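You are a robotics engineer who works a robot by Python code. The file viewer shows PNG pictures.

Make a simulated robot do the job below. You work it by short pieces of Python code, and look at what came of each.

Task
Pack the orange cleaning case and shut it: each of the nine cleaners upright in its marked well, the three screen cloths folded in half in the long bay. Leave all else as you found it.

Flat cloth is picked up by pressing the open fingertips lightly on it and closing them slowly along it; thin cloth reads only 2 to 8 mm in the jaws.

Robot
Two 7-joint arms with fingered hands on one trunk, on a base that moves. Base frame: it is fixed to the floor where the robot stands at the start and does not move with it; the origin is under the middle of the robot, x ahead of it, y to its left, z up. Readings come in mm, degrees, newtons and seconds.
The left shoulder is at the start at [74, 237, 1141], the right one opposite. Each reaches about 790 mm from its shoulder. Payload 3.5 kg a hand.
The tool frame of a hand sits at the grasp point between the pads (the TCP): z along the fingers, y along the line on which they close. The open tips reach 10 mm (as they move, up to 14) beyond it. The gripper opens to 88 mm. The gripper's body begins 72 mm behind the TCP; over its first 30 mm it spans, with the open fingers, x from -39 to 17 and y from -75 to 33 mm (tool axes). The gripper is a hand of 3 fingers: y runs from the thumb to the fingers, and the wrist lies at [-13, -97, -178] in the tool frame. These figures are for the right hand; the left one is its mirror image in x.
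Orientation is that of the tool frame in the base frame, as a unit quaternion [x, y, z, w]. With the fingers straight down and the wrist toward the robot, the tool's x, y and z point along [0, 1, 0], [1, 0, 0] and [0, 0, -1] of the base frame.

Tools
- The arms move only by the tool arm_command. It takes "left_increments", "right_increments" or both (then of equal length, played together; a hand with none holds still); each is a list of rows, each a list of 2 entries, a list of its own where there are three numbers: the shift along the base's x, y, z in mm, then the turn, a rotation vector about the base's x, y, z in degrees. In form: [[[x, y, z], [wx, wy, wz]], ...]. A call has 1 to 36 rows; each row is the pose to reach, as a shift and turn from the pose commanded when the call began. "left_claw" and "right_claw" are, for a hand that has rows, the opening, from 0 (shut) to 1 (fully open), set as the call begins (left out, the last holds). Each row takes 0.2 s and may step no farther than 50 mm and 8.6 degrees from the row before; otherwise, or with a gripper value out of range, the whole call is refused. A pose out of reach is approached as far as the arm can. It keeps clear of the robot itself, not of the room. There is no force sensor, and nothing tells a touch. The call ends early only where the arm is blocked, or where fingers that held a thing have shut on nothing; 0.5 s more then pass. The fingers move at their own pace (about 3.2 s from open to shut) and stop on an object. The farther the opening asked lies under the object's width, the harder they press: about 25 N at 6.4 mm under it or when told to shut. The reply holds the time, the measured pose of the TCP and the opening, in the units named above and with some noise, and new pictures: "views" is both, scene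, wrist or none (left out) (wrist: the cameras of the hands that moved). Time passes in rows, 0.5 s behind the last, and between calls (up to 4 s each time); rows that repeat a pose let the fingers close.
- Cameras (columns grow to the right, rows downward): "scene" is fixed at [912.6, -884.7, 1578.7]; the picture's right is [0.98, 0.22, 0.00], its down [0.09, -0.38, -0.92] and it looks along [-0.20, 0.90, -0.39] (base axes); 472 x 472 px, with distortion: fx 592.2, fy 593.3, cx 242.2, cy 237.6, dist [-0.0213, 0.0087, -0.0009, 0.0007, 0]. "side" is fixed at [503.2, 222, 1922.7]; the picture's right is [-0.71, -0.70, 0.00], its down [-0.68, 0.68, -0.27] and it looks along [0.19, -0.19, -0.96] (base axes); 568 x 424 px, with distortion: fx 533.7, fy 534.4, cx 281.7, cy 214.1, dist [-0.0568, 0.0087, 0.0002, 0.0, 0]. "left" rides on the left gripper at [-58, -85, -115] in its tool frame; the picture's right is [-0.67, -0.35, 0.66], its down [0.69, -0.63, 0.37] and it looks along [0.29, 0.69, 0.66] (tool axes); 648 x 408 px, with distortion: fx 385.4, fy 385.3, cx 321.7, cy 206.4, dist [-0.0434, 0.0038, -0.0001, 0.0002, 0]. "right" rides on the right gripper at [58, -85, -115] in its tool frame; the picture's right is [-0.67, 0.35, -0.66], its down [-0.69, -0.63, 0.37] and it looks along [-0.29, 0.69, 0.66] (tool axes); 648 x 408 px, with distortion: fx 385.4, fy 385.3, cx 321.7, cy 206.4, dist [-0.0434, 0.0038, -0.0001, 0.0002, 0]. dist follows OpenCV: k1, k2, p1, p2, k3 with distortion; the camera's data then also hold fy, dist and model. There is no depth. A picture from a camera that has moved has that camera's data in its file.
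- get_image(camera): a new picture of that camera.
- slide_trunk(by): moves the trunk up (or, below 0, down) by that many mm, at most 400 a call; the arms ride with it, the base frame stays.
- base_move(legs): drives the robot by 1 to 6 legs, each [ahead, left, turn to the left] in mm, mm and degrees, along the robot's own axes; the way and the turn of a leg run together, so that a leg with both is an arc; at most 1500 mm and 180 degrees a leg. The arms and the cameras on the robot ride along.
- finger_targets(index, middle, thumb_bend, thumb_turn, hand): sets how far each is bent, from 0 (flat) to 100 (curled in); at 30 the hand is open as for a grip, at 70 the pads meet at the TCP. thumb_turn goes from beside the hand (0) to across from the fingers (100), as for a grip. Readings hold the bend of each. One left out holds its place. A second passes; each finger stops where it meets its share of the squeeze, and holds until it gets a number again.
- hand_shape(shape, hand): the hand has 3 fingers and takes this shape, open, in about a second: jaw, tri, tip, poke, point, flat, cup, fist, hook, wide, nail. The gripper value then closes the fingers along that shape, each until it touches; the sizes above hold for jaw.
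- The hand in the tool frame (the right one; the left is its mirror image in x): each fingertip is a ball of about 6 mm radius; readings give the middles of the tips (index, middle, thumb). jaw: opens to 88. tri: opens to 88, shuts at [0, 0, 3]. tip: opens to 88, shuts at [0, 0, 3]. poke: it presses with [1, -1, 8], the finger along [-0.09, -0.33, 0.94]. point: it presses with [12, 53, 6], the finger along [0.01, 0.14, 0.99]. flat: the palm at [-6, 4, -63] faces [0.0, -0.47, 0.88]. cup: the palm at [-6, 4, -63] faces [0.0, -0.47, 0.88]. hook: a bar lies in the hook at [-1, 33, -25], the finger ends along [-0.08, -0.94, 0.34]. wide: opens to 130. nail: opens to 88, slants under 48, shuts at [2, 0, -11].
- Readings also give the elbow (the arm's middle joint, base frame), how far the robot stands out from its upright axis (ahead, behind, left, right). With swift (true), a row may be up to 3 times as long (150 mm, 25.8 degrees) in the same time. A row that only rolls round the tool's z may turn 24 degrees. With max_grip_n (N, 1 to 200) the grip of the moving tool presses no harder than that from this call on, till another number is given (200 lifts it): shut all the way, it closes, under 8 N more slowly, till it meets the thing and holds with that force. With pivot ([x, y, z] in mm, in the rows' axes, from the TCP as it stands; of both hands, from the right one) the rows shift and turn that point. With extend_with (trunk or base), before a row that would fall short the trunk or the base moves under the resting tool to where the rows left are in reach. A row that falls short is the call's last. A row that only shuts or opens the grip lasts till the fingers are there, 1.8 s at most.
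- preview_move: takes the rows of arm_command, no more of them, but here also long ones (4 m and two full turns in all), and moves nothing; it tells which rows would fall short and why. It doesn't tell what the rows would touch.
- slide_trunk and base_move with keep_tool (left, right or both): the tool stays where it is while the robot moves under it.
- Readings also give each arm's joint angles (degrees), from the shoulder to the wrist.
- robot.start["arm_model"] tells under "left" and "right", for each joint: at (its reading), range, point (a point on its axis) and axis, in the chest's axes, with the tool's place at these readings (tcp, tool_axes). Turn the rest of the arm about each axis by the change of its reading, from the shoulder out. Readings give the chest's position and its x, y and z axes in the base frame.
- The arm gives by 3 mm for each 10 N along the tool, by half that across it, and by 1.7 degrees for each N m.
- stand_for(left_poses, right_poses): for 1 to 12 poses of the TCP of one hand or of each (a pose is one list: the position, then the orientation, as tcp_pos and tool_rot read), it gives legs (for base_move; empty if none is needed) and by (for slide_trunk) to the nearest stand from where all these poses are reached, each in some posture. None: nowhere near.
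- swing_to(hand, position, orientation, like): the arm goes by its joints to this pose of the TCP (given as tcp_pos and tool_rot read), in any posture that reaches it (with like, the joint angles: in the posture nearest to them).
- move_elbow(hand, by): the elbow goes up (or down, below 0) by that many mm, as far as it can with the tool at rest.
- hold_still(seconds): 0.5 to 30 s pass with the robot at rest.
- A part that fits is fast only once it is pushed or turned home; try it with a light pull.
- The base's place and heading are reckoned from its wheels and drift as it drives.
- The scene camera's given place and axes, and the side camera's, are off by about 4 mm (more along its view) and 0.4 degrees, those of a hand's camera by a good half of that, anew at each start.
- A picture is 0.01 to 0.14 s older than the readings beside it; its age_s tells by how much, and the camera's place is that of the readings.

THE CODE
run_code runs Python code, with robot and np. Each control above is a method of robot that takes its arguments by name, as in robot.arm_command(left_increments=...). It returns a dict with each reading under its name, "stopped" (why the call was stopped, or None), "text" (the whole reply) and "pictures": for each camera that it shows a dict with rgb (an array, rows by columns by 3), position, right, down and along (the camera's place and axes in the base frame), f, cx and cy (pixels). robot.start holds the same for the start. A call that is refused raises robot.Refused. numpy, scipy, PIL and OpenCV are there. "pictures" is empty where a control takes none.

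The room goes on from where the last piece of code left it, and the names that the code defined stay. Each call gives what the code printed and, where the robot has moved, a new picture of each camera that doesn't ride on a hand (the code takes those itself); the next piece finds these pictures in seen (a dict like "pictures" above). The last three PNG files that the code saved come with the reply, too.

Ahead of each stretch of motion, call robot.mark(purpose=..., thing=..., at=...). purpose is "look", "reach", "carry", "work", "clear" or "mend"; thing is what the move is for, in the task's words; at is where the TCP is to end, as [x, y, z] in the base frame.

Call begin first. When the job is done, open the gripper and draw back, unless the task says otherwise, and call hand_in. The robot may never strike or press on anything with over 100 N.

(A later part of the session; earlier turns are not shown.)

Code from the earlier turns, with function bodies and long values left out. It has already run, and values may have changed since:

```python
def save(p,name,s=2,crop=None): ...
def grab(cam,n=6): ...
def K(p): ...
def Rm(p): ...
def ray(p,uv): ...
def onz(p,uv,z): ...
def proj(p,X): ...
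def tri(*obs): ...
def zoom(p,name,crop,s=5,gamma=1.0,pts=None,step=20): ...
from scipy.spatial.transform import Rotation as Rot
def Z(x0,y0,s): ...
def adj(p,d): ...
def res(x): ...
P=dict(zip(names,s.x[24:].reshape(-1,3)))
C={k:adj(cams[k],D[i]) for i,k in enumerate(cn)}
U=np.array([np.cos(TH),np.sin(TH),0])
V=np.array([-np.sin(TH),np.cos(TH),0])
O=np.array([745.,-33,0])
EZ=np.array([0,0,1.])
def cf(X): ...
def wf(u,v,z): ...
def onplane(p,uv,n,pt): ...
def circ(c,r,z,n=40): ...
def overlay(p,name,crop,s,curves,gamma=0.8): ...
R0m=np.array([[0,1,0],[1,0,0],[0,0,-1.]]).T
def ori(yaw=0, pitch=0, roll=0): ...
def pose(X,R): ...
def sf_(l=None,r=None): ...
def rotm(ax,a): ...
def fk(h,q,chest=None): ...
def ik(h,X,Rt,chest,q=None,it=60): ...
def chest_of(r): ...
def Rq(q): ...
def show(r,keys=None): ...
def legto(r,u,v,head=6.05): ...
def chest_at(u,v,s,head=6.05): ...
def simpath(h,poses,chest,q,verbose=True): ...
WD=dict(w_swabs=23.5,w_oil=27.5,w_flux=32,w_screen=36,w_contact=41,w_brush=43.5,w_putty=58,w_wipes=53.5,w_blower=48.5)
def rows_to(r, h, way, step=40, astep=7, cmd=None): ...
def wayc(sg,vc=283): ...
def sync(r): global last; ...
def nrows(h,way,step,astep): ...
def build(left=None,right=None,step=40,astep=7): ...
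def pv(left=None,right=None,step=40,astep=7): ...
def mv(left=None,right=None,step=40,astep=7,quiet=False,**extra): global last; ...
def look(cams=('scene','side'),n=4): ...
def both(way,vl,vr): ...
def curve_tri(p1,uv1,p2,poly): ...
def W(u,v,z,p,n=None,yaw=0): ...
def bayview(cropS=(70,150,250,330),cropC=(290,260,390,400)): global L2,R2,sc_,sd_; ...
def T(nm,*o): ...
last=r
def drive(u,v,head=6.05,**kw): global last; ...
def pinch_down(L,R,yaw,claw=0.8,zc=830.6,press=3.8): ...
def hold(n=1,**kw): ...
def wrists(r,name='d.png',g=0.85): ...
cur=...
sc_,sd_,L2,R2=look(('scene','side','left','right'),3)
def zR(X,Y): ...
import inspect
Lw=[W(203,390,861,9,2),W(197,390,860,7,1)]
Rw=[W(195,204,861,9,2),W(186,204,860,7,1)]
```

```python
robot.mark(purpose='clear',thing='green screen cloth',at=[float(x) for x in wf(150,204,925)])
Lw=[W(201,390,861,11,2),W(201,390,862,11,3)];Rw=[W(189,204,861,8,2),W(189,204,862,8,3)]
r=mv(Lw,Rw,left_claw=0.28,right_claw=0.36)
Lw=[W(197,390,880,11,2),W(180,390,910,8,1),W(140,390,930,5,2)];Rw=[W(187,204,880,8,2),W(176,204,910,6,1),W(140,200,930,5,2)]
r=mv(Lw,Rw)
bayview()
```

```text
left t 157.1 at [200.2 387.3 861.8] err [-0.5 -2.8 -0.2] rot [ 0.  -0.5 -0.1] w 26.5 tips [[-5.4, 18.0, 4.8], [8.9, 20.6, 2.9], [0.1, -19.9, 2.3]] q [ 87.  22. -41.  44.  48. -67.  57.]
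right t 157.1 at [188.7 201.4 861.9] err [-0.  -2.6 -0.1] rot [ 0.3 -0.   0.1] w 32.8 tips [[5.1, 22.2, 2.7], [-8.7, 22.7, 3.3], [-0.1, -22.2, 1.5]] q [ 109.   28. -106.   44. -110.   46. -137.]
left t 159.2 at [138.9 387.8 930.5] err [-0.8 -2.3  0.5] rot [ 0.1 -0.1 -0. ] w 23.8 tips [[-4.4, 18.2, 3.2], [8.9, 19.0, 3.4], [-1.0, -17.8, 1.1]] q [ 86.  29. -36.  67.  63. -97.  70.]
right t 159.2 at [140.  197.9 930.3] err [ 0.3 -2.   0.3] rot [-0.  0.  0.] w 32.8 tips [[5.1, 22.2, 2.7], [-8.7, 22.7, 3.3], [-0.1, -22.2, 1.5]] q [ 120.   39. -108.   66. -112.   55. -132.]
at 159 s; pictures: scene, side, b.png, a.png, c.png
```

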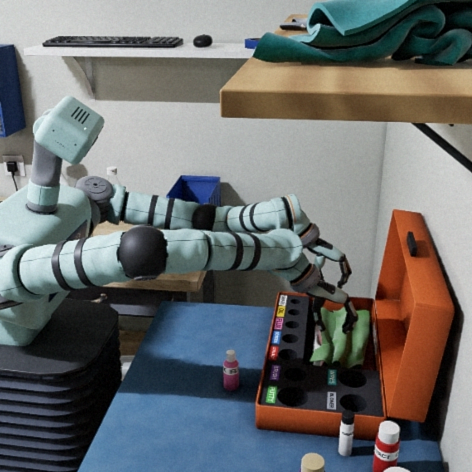

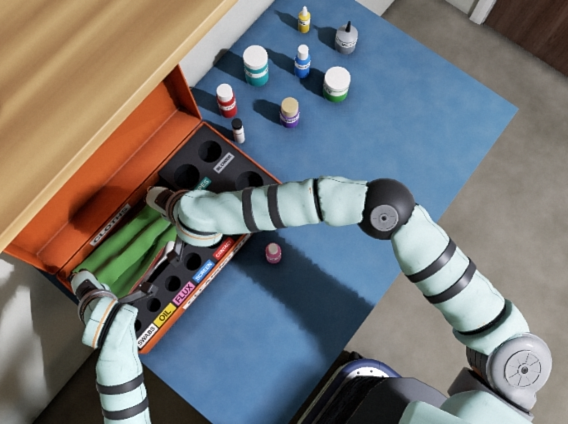

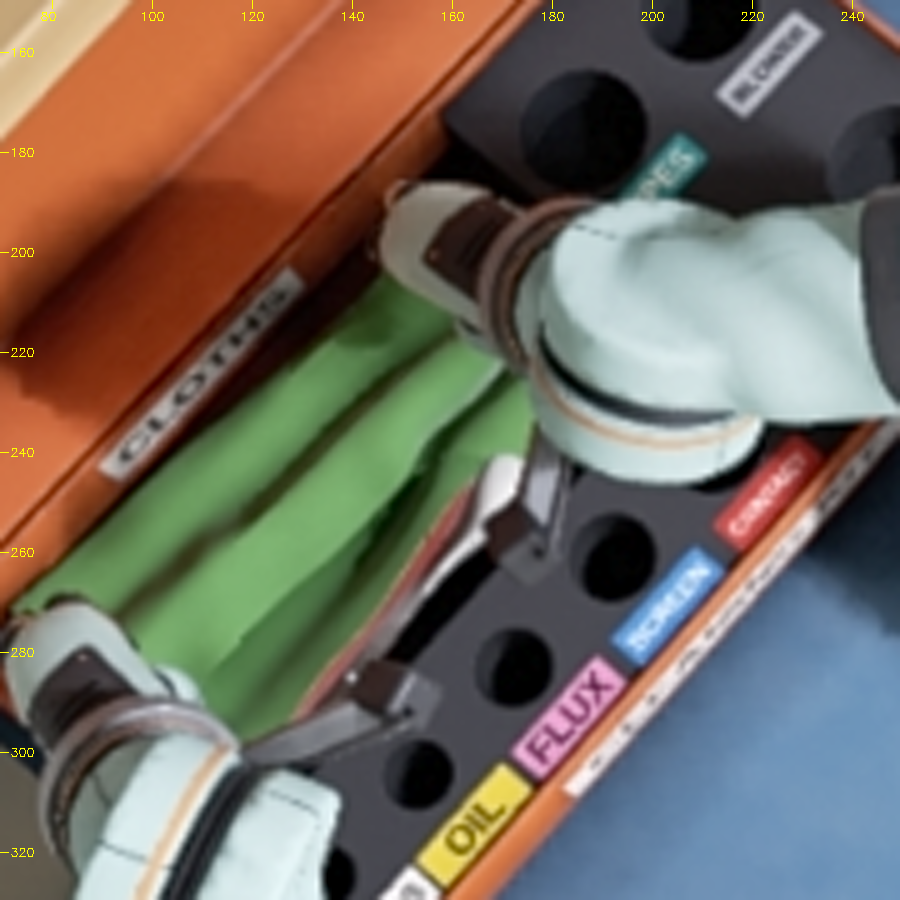

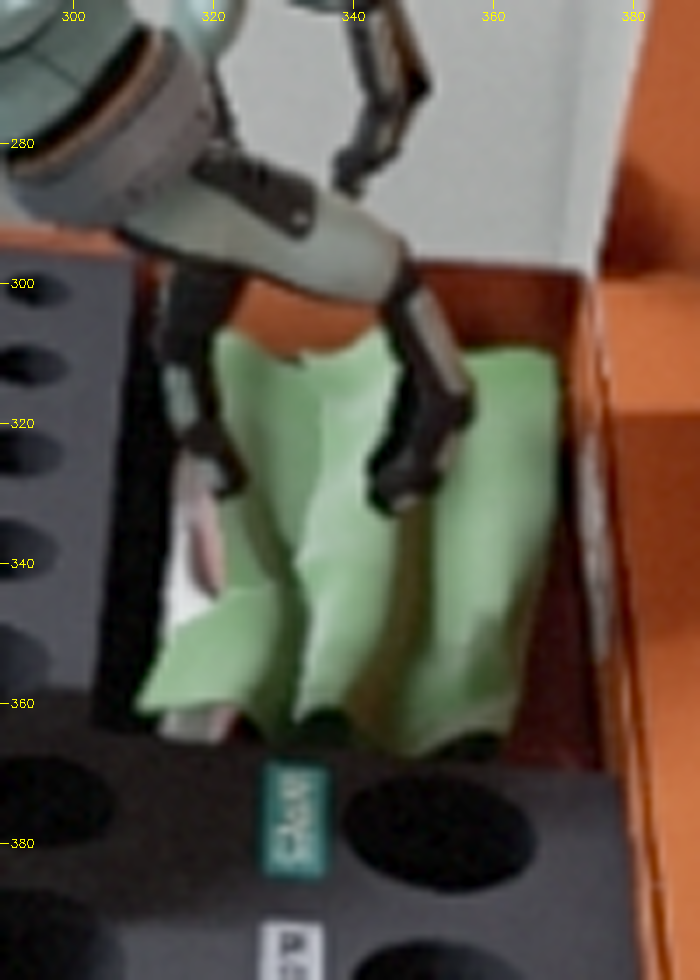

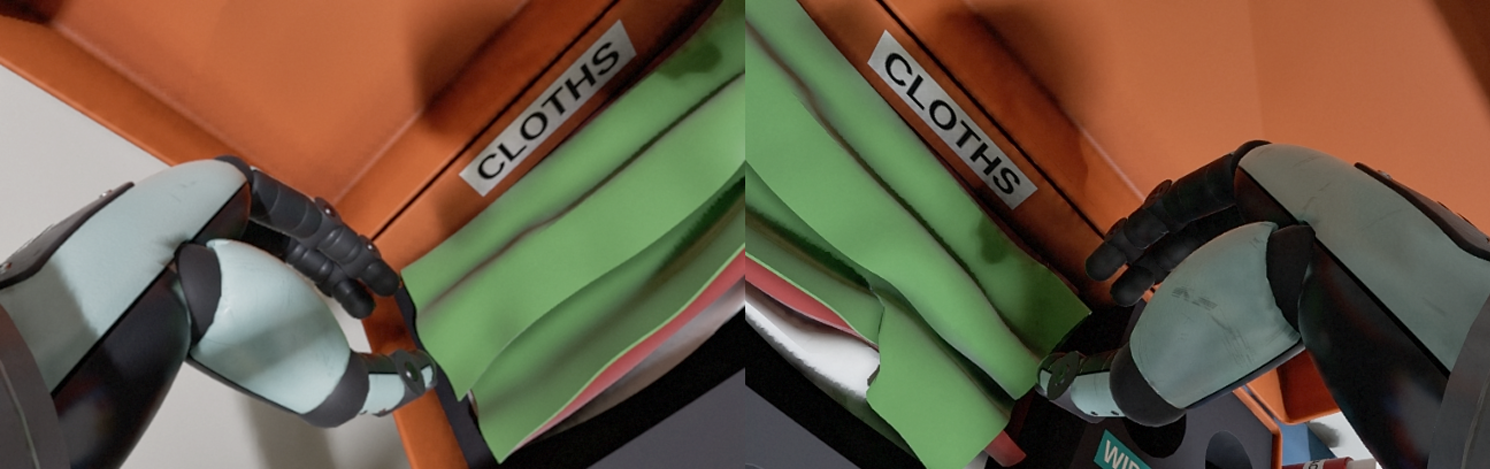

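```python
print([k for k in P], WD)
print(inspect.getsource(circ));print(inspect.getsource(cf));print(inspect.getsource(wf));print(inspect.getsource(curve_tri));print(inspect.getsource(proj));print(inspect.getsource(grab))
cur=[circ(P['w_'+k] if 'w_'+k in P else P[k],WD[k]/2) for k in WD] if True else []
overlay(sd_,'a.png',(120,120,300,360),4,cur)
overlay(sc_,'b.png',(250,280,400,440),6,cur)
```

```text
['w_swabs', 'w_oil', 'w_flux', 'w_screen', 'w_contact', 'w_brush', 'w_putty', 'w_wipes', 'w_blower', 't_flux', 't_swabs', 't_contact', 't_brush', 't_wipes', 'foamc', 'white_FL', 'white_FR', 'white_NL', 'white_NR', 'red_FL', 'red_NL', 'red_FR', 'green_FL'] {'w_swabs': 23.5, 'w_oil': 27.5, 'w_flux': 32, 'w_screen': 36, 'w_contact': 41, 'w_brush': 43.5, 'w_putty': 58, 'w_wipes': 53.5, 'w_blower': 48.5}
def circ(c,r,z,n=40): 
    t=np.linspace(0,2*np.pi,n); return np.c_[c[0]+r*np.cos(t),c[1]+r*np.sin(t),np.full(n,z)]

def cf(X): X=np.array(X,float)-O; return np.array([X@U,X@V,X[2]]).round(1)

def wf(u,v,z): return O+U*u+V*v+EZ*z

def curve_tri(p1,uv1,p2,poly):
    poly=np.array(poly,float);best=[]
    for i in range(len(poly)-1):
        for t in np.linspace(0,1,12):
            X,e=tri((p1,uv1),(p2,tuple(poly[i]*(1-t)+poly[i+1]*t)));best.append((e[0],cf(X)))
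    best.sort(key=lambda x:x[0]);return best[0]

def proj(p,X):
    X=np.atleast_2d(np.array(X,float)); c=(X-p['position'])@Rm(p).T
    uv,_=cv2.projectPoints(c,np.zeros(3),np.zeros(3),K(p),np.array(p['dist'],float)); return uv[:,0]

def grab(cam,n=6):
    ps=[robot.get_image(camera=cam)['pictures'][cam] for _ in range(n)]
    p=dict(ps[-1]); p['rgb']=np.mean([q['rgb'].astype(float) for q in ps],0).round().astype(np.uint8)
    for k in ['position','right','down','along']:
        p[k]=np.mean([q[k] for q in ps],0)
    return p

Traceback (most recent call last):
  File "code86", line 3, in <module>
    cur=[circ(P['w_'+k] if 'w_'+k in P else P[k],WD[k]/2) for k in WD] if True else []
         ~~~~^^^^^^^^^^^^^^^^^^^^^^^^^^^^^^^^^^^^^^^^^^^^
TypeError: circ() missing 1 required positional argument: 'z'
at 159 s; pictures: none, as the robot has not moved
```

```python
cur=[circ(P[k],WD[k]/2,869.3) for k in WD]
overlay(sd_,'a.png',(120,120,300,360),4,cur)
overlay(sc_,'b.png',(250,280,400,440),6,cur)
zoom(sc_,'c.png',(340,190,472,440),4,0.8)
```

```text
at 159 s; pictures: a.png, b.png, c.png
```

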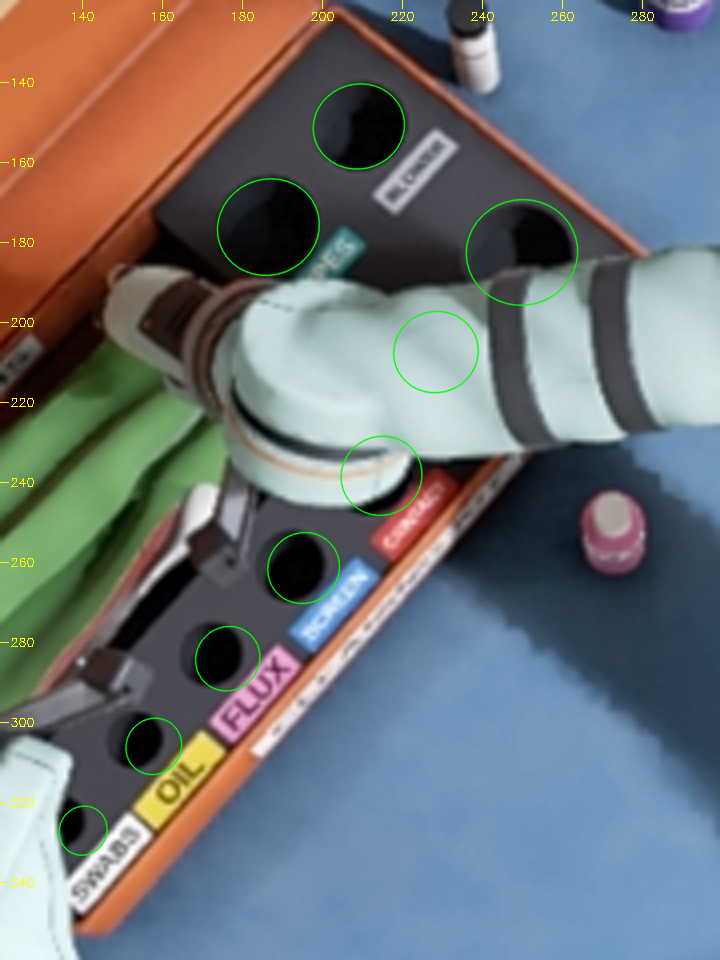

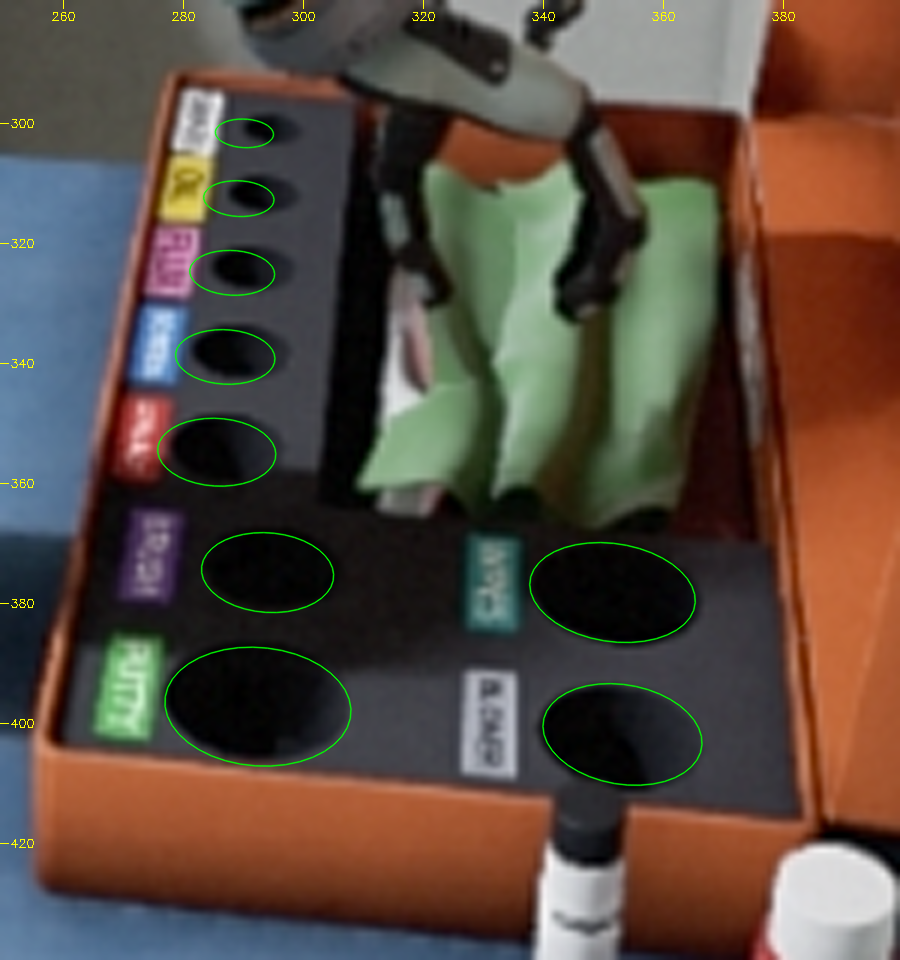

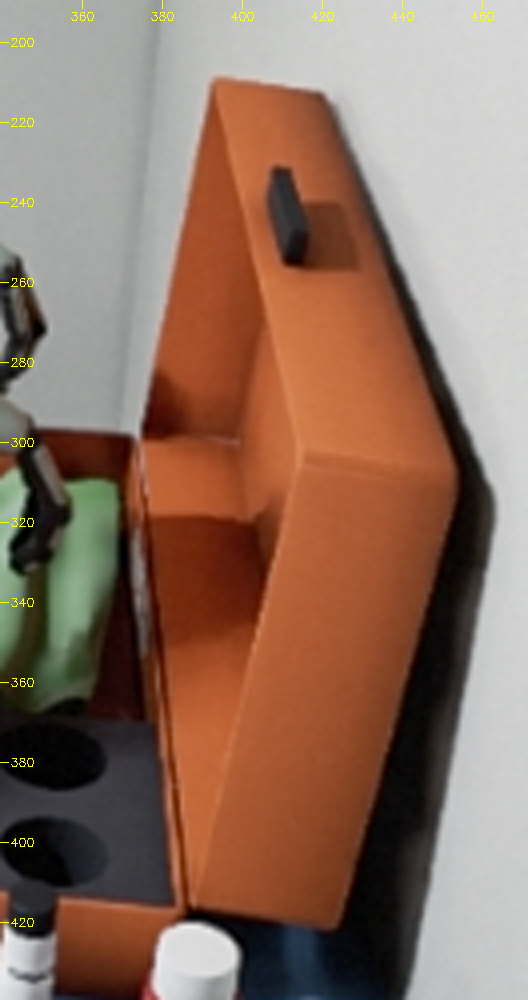

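```python
from scipy.optimize import least_squares
from scipy.ndimage import map_coordinates, gaussian_filter
O0,U0,V0=O.copy(),U.copy(),V.copy()
def casepose(x):
    a=np.radians(6.05+x[2]); return O0+U0*x[0]+V0*x[1],np.array([np.cos(a),np.sin(a),0]),np.array([-np.sin(a),np.cos(a),0])
def samp(p,X,sig=0.6):
    uv=proj(p,X); im=gaussian_filter(p['rgb'].astype(float),(sig,sig,0))
    return np.stack([map_coordinates(im[...,c],[uv[:,1],uv[:,0]],order=1,mode='nearest') for c in range(3)],1)
def rect(p,x=(0,0,0),z=869.3,ur=(-20,250),vr=(-20,460),s=2):
    o,u_,v_=casepose(x); uu,vv=np.meshgrid(np.arange(ur[1],ur[0],-1/s),np.arange(vr[1],vr[0],-1/s),indexing='ij')
    X=o+uu.reshape(-1,1)*u_+vv.reshape(-1,1)*v_+EZ*z
    return samp(p,X,0.01).reshape(*uu.shape,3).astype(np.uint8)
def fitcase(pairs,x0=(0,0,0)):
    # pairs: (ref picture, new picture, [boxes u0,u1,v0,v1])
    dat=[]
    for ref,new,boxes in pairs:
        for b in boxes:
            uu,vv=np.meshgrid(np.arange(b[0],b[1],1.),np.arange(b[2],b[3],1.)); uu=uu.ravel();vv=vv.ravel()
            A=samp(ref,O0+uu[:,None]*U0+vv[:,None]*V0+EZ*869.3); dat.append((new,uu,vv,(A-A.mean(0))/A.std(0).mean()))
    def res(x):
        o,u_,v_=casepose(x); out=[]
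        for new,uu,vv,A in dat:
            B=samp(new,o+uu[:,None]*u_+vv[:,None]*v_+EZ*869.3); out.append(((B-B.mean(0))/B.std(0).mean()-A).ravel())
        return np.concatenate(out)
    s=least_squares(res,np.array(x0,float),diff_step=None,x_scale=[1,1,.2],loss='soft_l1',f_scale=.3,jac=lambda x:np.stack([(res(x+d)-res(x-d))/(2*np.abs(d).max()) for d in np.diag([.3,.3,.05])],1))
    return s.x,np.sqrt(np.mean(s.fun**2))
xs=fitcase([(C['side'],sd_,[(2,32,200,430),(110,215,5,75)])],(-1,0,-1.4));print(xs)
xc=fitcase([(C['scene'],sc_,[(2,32,200,430),(110,215,8,75),(5,100,8,70)])],(-1,0,-1.4));print(xc)
save(np.concatenate([rect(C['side']),rect(sd_,xs[0])],0),'a.png',1)
zoom(L2,'b.png',(300,0,648,408),2.6,0.8,step=40);zoom(R2,'c.png',(0,0,348,408),2.6,0.7,step=40)
```

```text
(array([-1.63012179,  4.61998886, -1.76586074]), np.float64(0.401239996748893))
(array([-1.68110675,  4.57599142, -1.80090982]), np.float64(0.37801125943496927))
at 159 s; pictures: a.png, b.png, c.png
```

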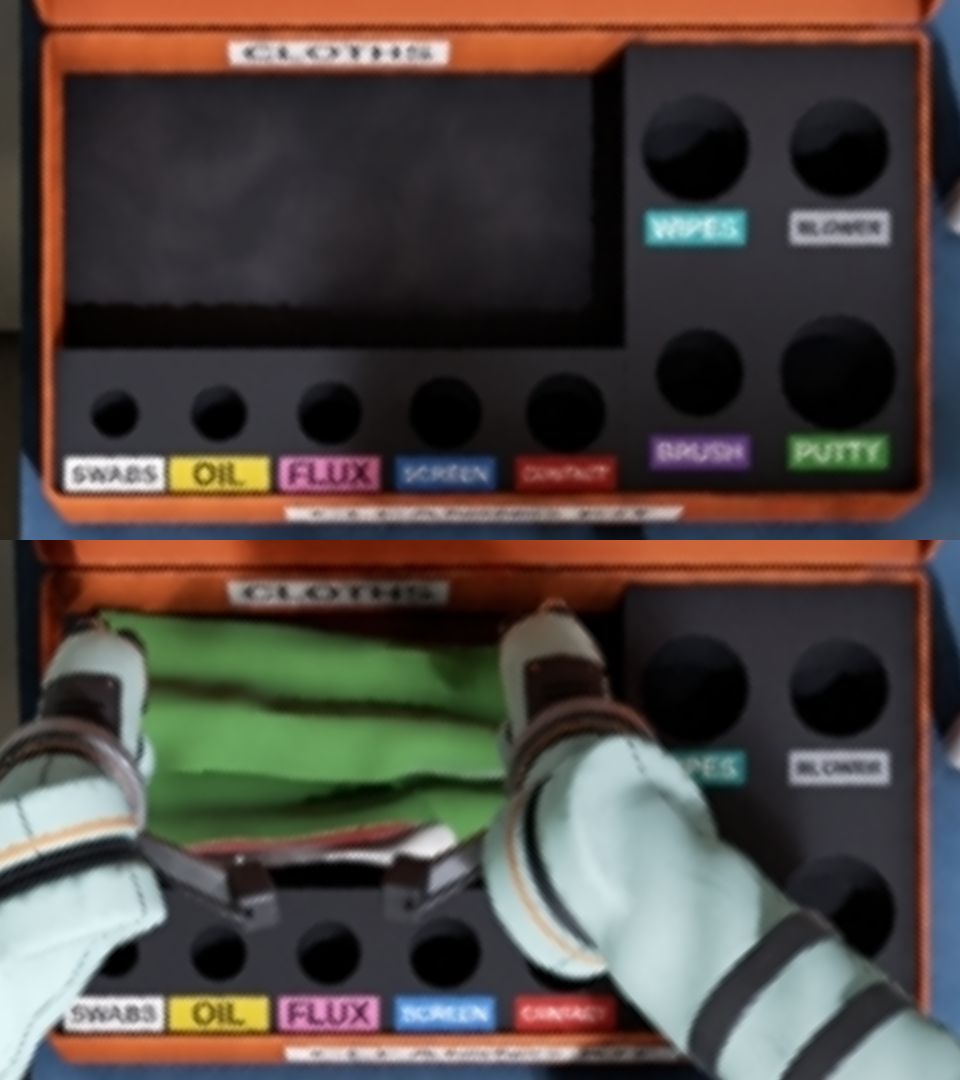

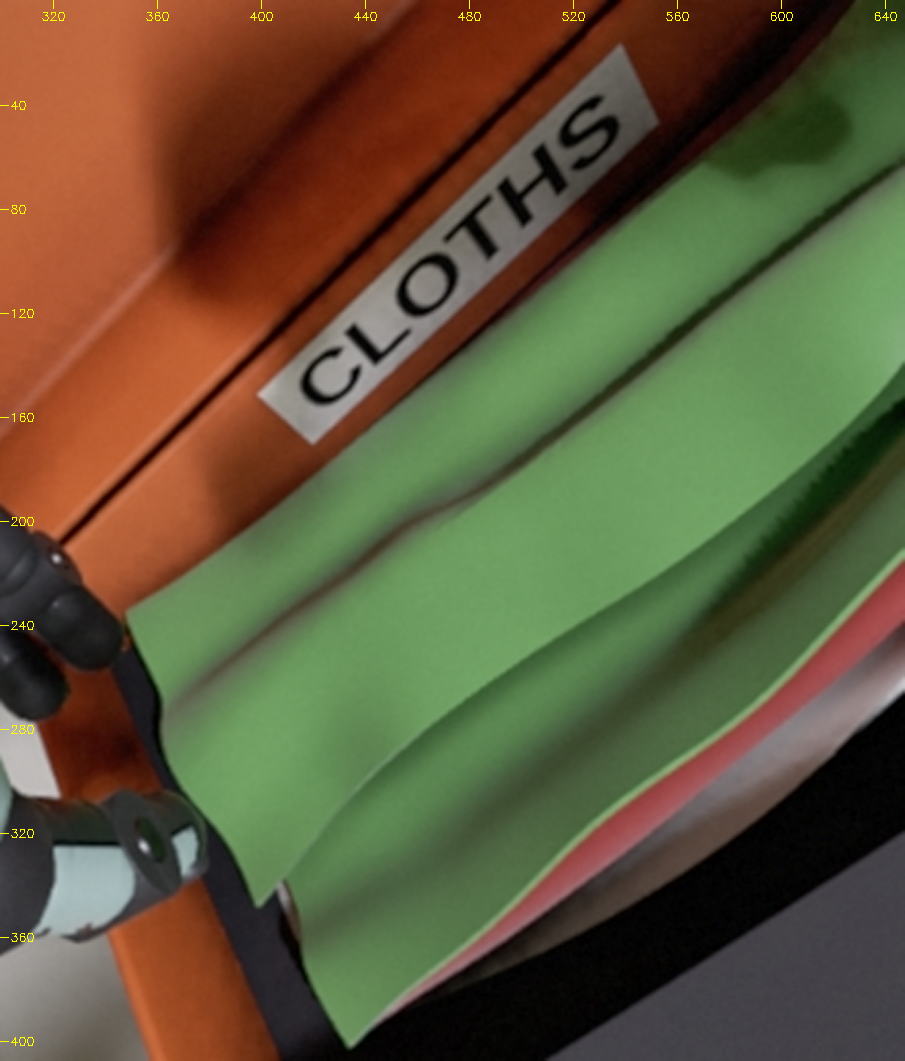

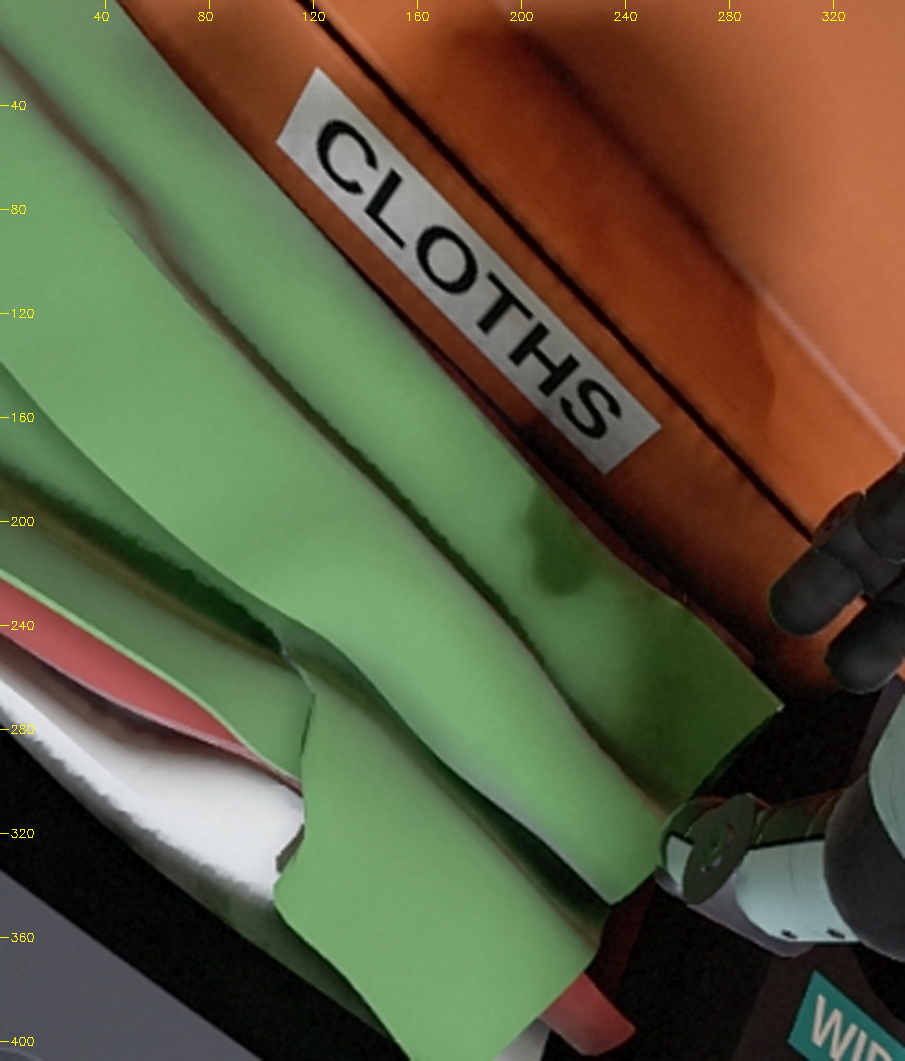

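```python
WL={k[2:]:cf(P[k])[:2] for k in WD}   # wells in case coords (old frame still active)
CASE=np.array([-1.65,4.6,-1.78]); O,U,V=casepose(CASE); HEAD=6.05+CASE[2]
def ori(yaw=0,pitch=0,roll=0):
    return Rot.from_euler('z',HEAD+yaw,degrees=True)*Rot.from_euler('y',-pitch,degrees=True)*Rot.from_euler('x',roll,degrees=True)*Rot.from_matrix(R0m)
print(WL)
T('topL',(L2,(399,348)),(sc_,(332.5,310)))
T('botL',(L2,(434,403)),(sc_,(321,306.5)))
T('topR',(R2,(235,347)),(sc_,(332,362.5)))
T('foldL',(L2,(348,235)),(sc_,(368,310)))
T('foldR',(R2,(300,272)),(sc_,(362,364)))
print('botR',cf(onz(sc_,(309,361),848)),cf(onz(sc_,(309,361),855)))
topR=[(0,139),(30,172),(70,210),(110,238),(125,248),(150,275),(175,300),(205,322),(235,347)]
for uv in [(648,140),(620,168),(580,200),(540,226),(500,252),(460,282),(430,313)]: print('top edge',curve_tri(L2,uv,R2,topR))
botR=[(0,222),(40,245),(75,268),(95,290),(114,300)]
for uv in [(648,212),(620,240),(600,262)]: print('bot edge',curve_tri(L2,uv,R2,botR))
gR=[(0,17),(30,52),(55,80),(80,118),(120,160),(160,198),(200,243),(230,283),(255,312)]
for uv in [(648,62),(600,96),(560,127),(520,160),(480,190),(440,213)]: print('groove',curve_tri(L2,uv,R2,gR))
fR=[(44,0),(80,42),(120,86),(160,132),(200,178),(240,217),(270,240),(300,272)]
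for uv in [(625,0),(580,55),(540,83),(500,116),(460,150),(420,183)]: print('back sil',curve_tri(L2,uv,R2,fR))
T('stain',(L2,(600,52)),(R2,(215,210)))
print(cf(last['left_tcp_pos']),cf(last['right_tcp_pos']))
zoom(sc_,'a.png',(300,295,380,375),12,0.7,step=10)
```

```text
{'swabs': array([ 43.5, 402.5]), 'oil': array([ 43.6, 350.5]), 'flux': array([ 43.6, 295.3]), 'screen': array([ 43.9, 237.4]), 'contact': array([ 43.9, 177. ]), 'brush': array([ 64.1, 110. ]), 'putty': array([63.8, 40.8]), 'wipes': array([176.7, 112.5]), 'blower': array([176.2,  40.2])}
topL [135.7 417.5 843.9] [0.5, 0.5]
botL [103.  410.8 852.7] [5.2, 5.2]
topR [135.7 178.8 855.6] [1.3, 1.3]
foldL [220.3 411.3 854.4] [0.6, 0.6]
foldR [196.7 169.1 864.8] [1.0, 1.0]
botR [ 89.1 189.1 848. ] [ 89.3 179.1 855. ]
top edge (0.0, array([ 99.5, 283.9, 920.7]))
top edge (0.0, array([121.4, 282.4, 877.6]))
top edge (0.0, array([136.3, 296.5, 849.5]))
top edge (0.0, array([133.5, 317.7, 858.7]))
top edge (1.3, array([162.5, 343. , 808.1]))
top edge (3.6, array([ -26.3,  301.1, 1154.1]))
top edge (2.5, array([ -82.6,  251.7, 1259. ]))
bot edge (0.0, array([107.9, 286.1, 862.3]))
bot edge (0.3, array([113.9, 297.7, 842.3]))
bot edge (1.5, array([128.2, 307. , 801.9]))
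groove (0.1, array([180.4, 219.4, 835.5]))
groove (0.0, array([180.1, 247.9, 841.2]))
groove (0.0, array([172.5, 275.4, 853.8]))
groove (0.0, array([176.5, 299.7, 849.2]))
groove (0.0, array([185.9, 325.9, 839.9]))
groove (0.0, array([188.8, 352.3, 844.7]))
back sil (0.0, array([127.6, 259.7, 938.9]))
back sil (1.2, array([173.8, 252.9, 884.7]))
back sil (0.0, array([194.7, 265.1, 864.5]))
back sil (0.1, array([207. , 288.3, 853.5]))
back sil (0.1, array([238.4, 316.5, 821.7]))
back sil (0.0, array([256.5, 355.5, 805.3]))
stain [191.9 233.4 854.5] [0.4, 0.4]
[128.6 387.4 930.5] [135.6 197.7 930.3]
at 159 s; pictures: a.png
```

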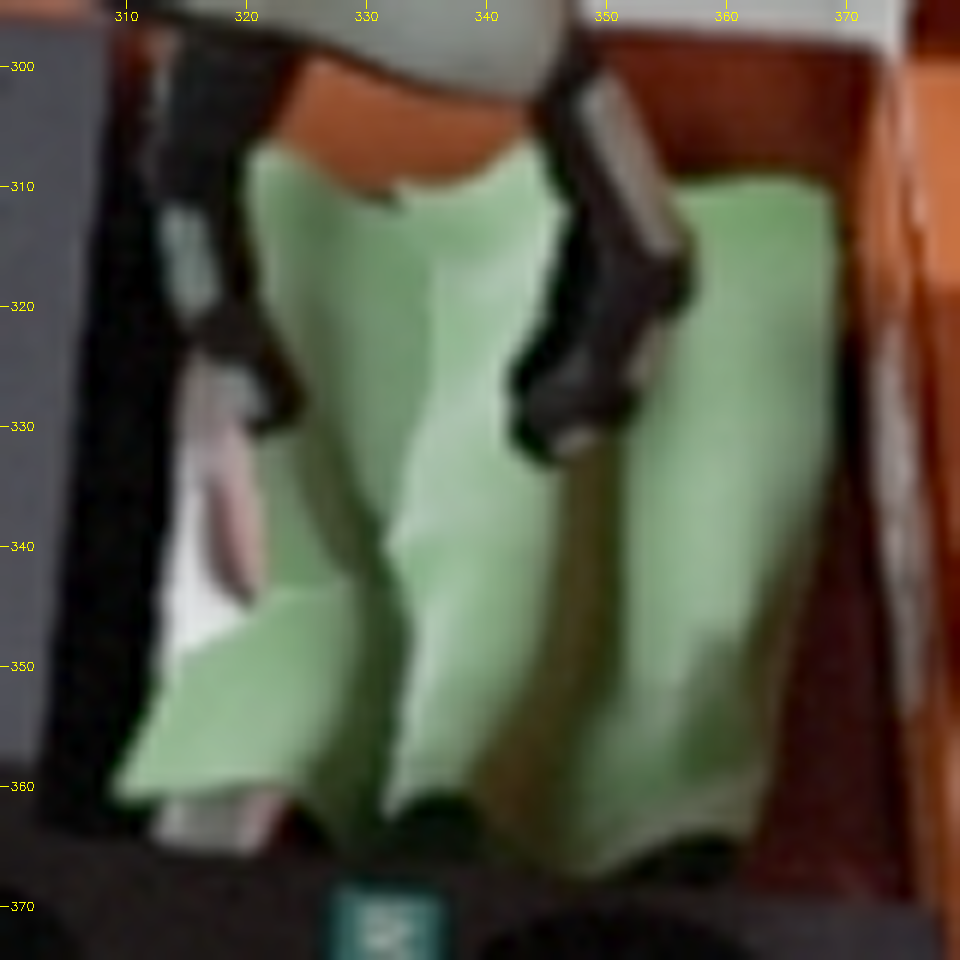

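```python
robot.mark(purpose='mend',thing='green screen cloth: take its top edge',at=[float(x) for x in wf(151,195,857)])
Lw=[W(163,391,880,1,2),W(163,391,857,1,2)];Rw=[W(151,196,880,1,2),W(151,196,857,1,2)]
pv(Lw,Rw)
r=mv(Lw,Rw,left_claw=0.44,right_claw=0.41)
bayview()
```

```text
every row is in reach
left t 161.1 at [163.4 389.8 857.3] err [ 0.5 -1.2  0.3] rot [ 0.1 -0.1 -0.1] w 38.2 tips [[-5.0, 24.8, 3.0], [9.1, 24.8, 2.9], [-0.1, -25.7, 1.5]] q [ 88.  22. -38.  44.  59. -79.  54.]
right t 161.1 at [151.7 193.7 857.6] err [ 0.8 -2.2  0.6] rot [-0.1 -0.1 -0.1] w 35.9 tips [[4.3, 23.5, 2.9], [-10.5, 23.8, 2.6], [-0.3, -23.9, 2.5]] q [ 112.   32. -108.   53. -108.   53. -137.]
at 161 s; pictures: scene, side, b.png, a.png, c.png
```

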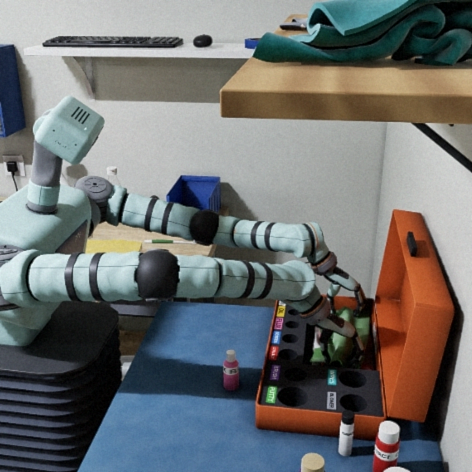

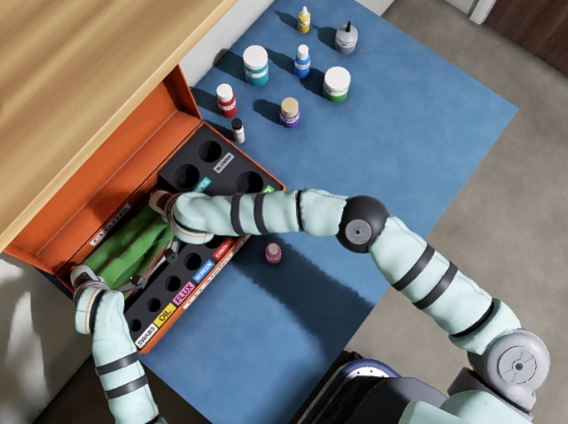

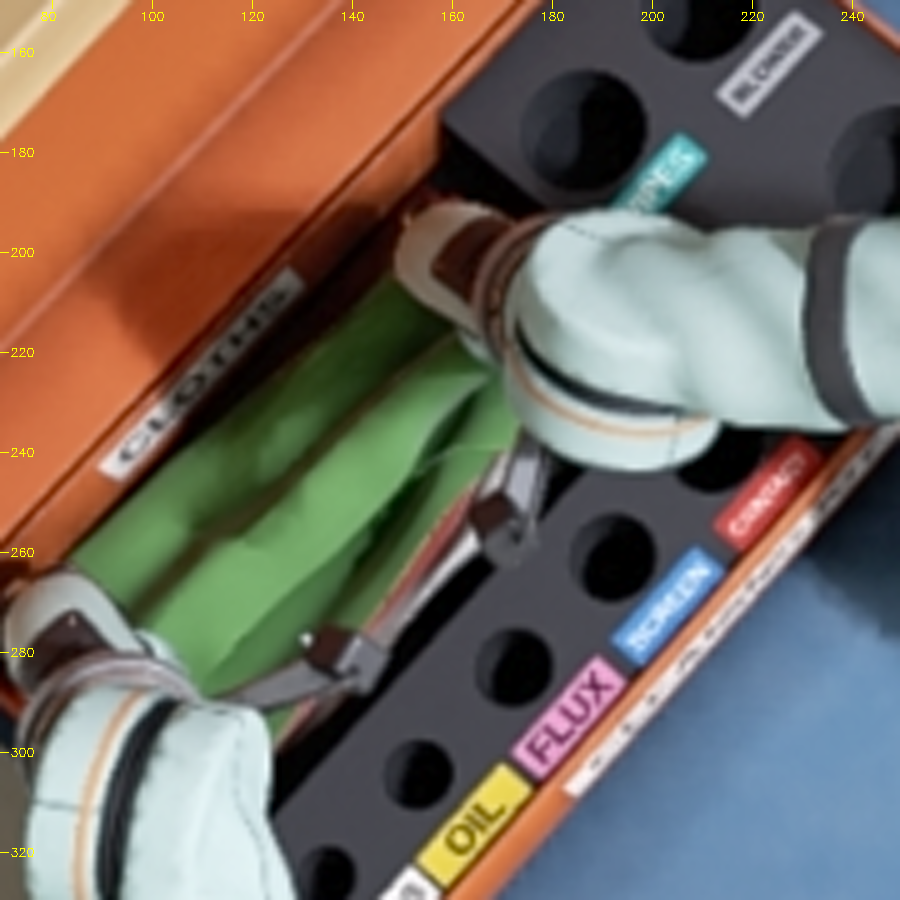

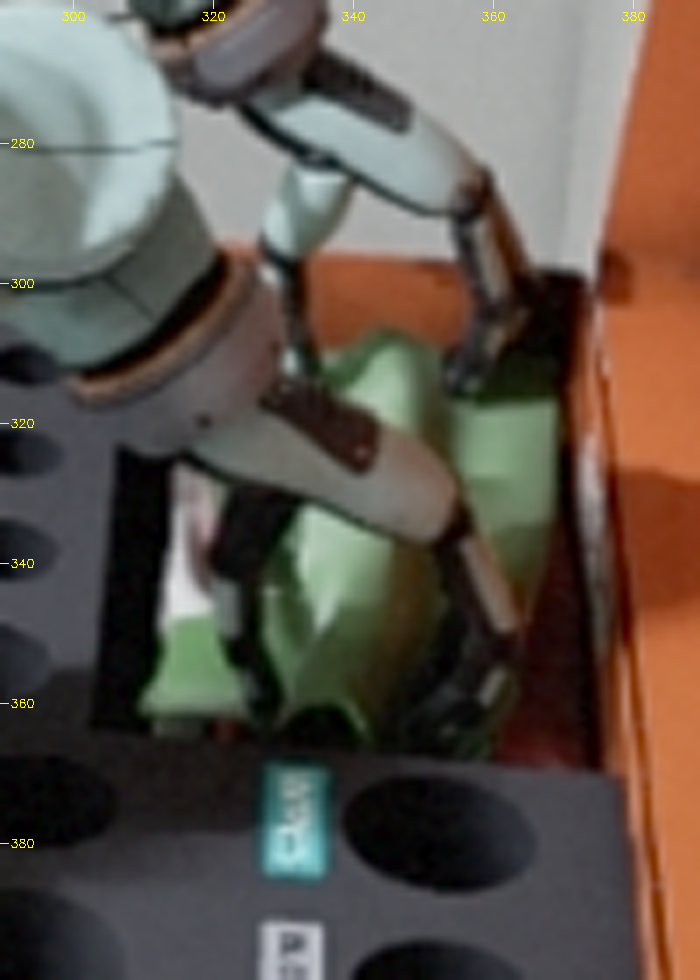

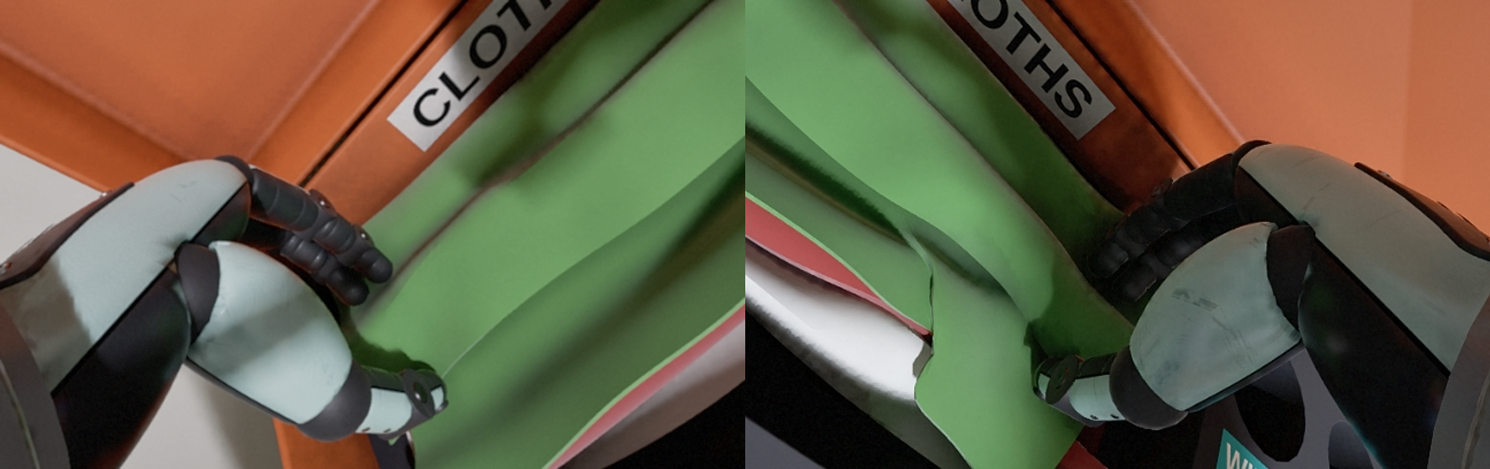

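```python
zoom(L2,'a.png',(270,200,470,408),4.5,0.7);zoom(R2,'b.png',(150,170,380,400),4,0.6);zoom(sc_,'c.png',(305,295,375,375),12,0.6,step=10)
```

```text
at 161 s; pictures: a.png, b.png, c.png
```

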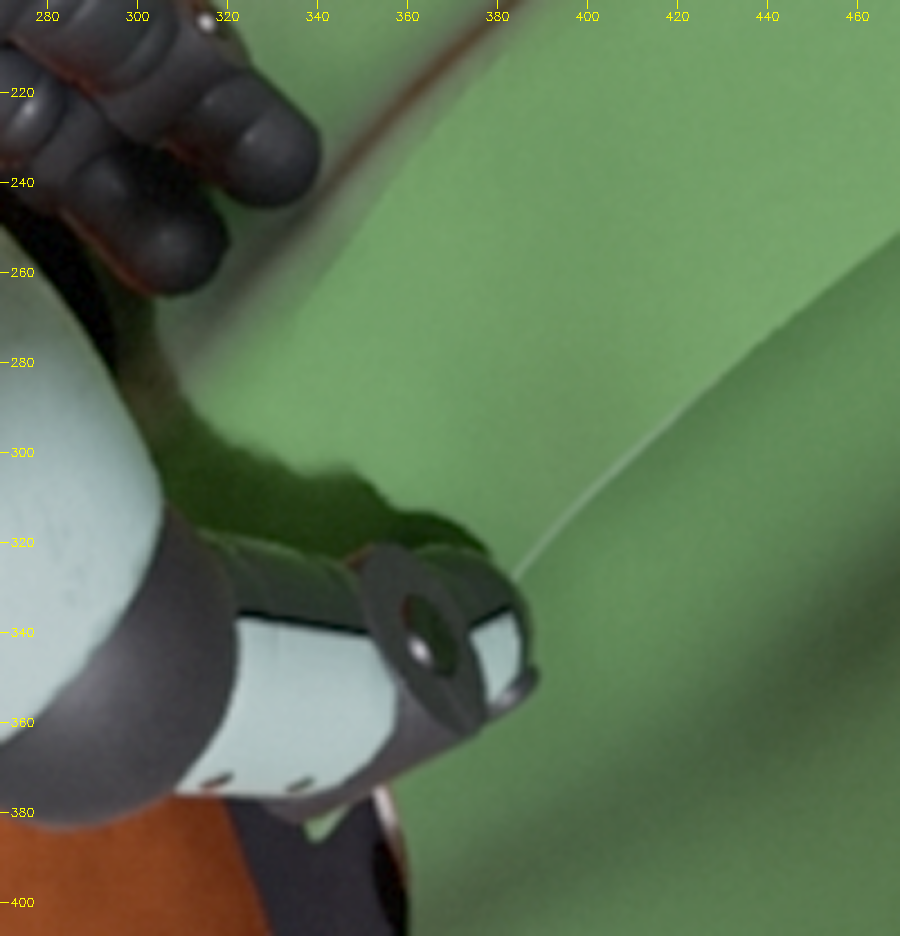

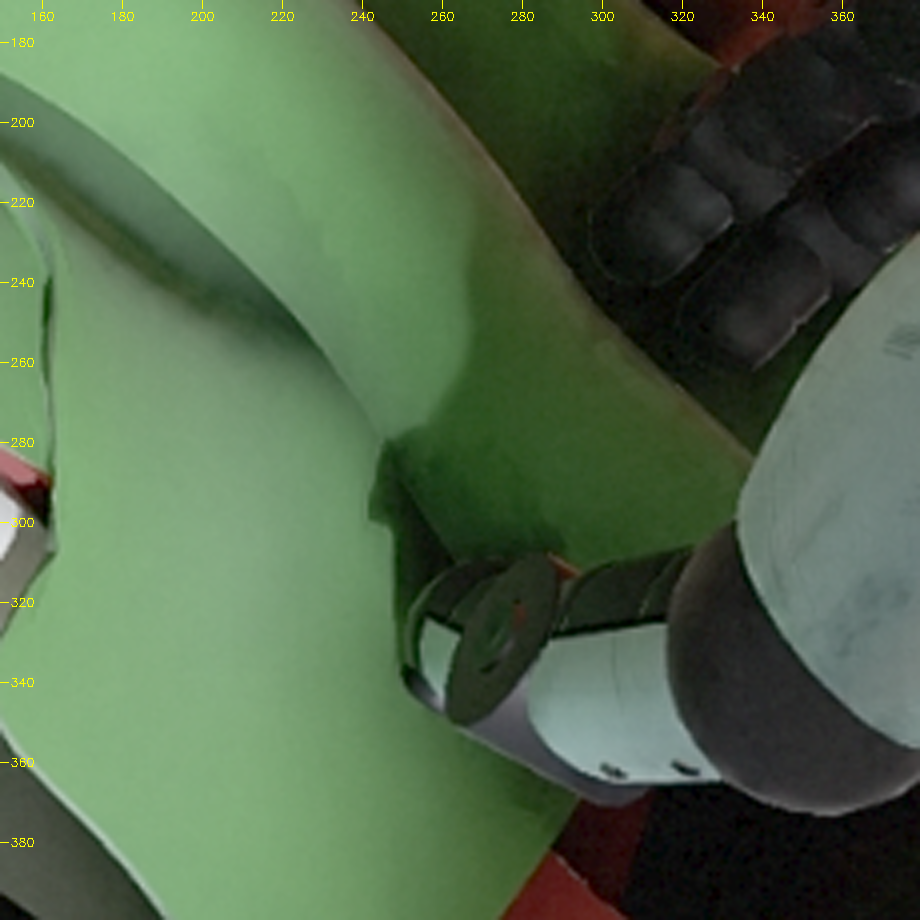

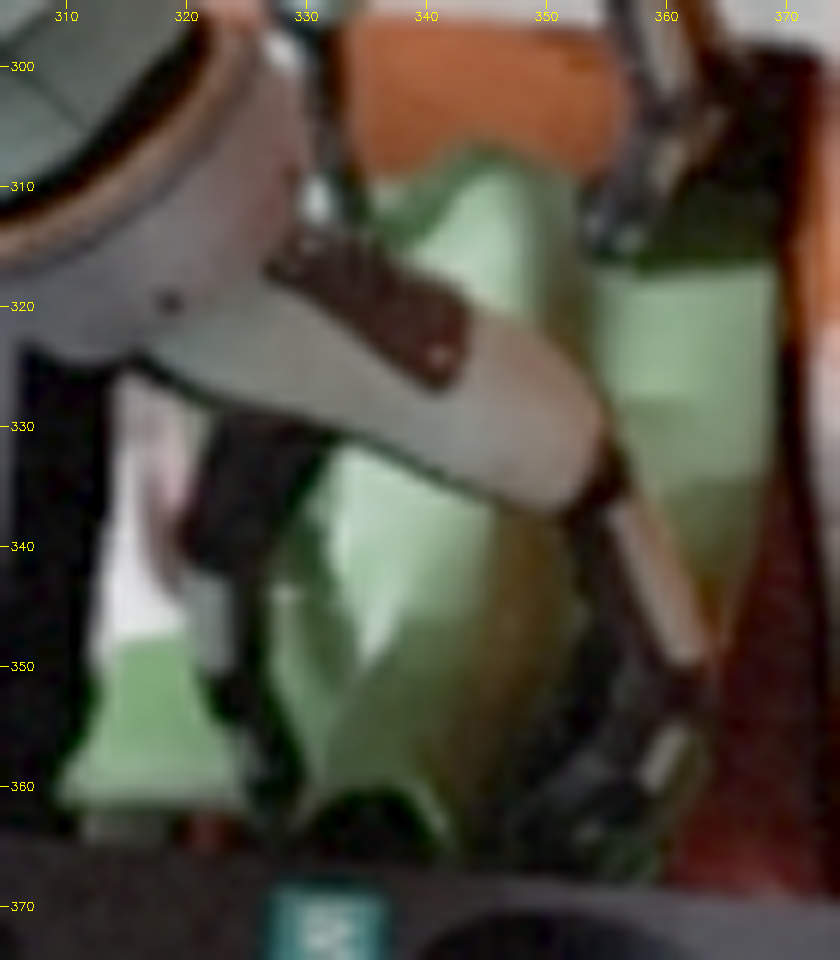

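```python
robot.mark(purpose='mend',thing='green screen cloth: pinch its top edge',at=[float(x) for x in wf(135,195,858)])
Lw=[W(158,391,855,1,2),W(146,391,855,1,4),W(146,391,855,1,3)];Rw=[W(146,196,857.5,1,2),W(136,196,858,1,4),W(136,196,858,1,3)]
r=mv(Lw,Rw,left_claw=0,right_claw=0)
bayview()
```

```text
left t 163.5 at [145.2 390.3 856.2] err [-0.8 -0.8  1.2] rot [ 0.1 -0.1 -0.1] w 0.0 tips [[-4.5, -0.1, 2.5], [10.4, 1.1, 3.3], [1.4, -10.2, 3.0]] q [ 84.  25. -38.  54.  59. -84.  59.]
right t 163.5 at [135.7 194.7 858.6] err [-0.2 -1.3  0.6] rot [-0.1 -0.1 -0.1] w 0.0 tips [[5.1, 2.1, 3.1], [-9.8, 1.4, 4.8], [0.7, -11.3, 2.6]] q [ 113.   35. -109.   60. -111.   53. -131.]
at 165 s; pictures: scene, side, b.png, a.png, c.png
```

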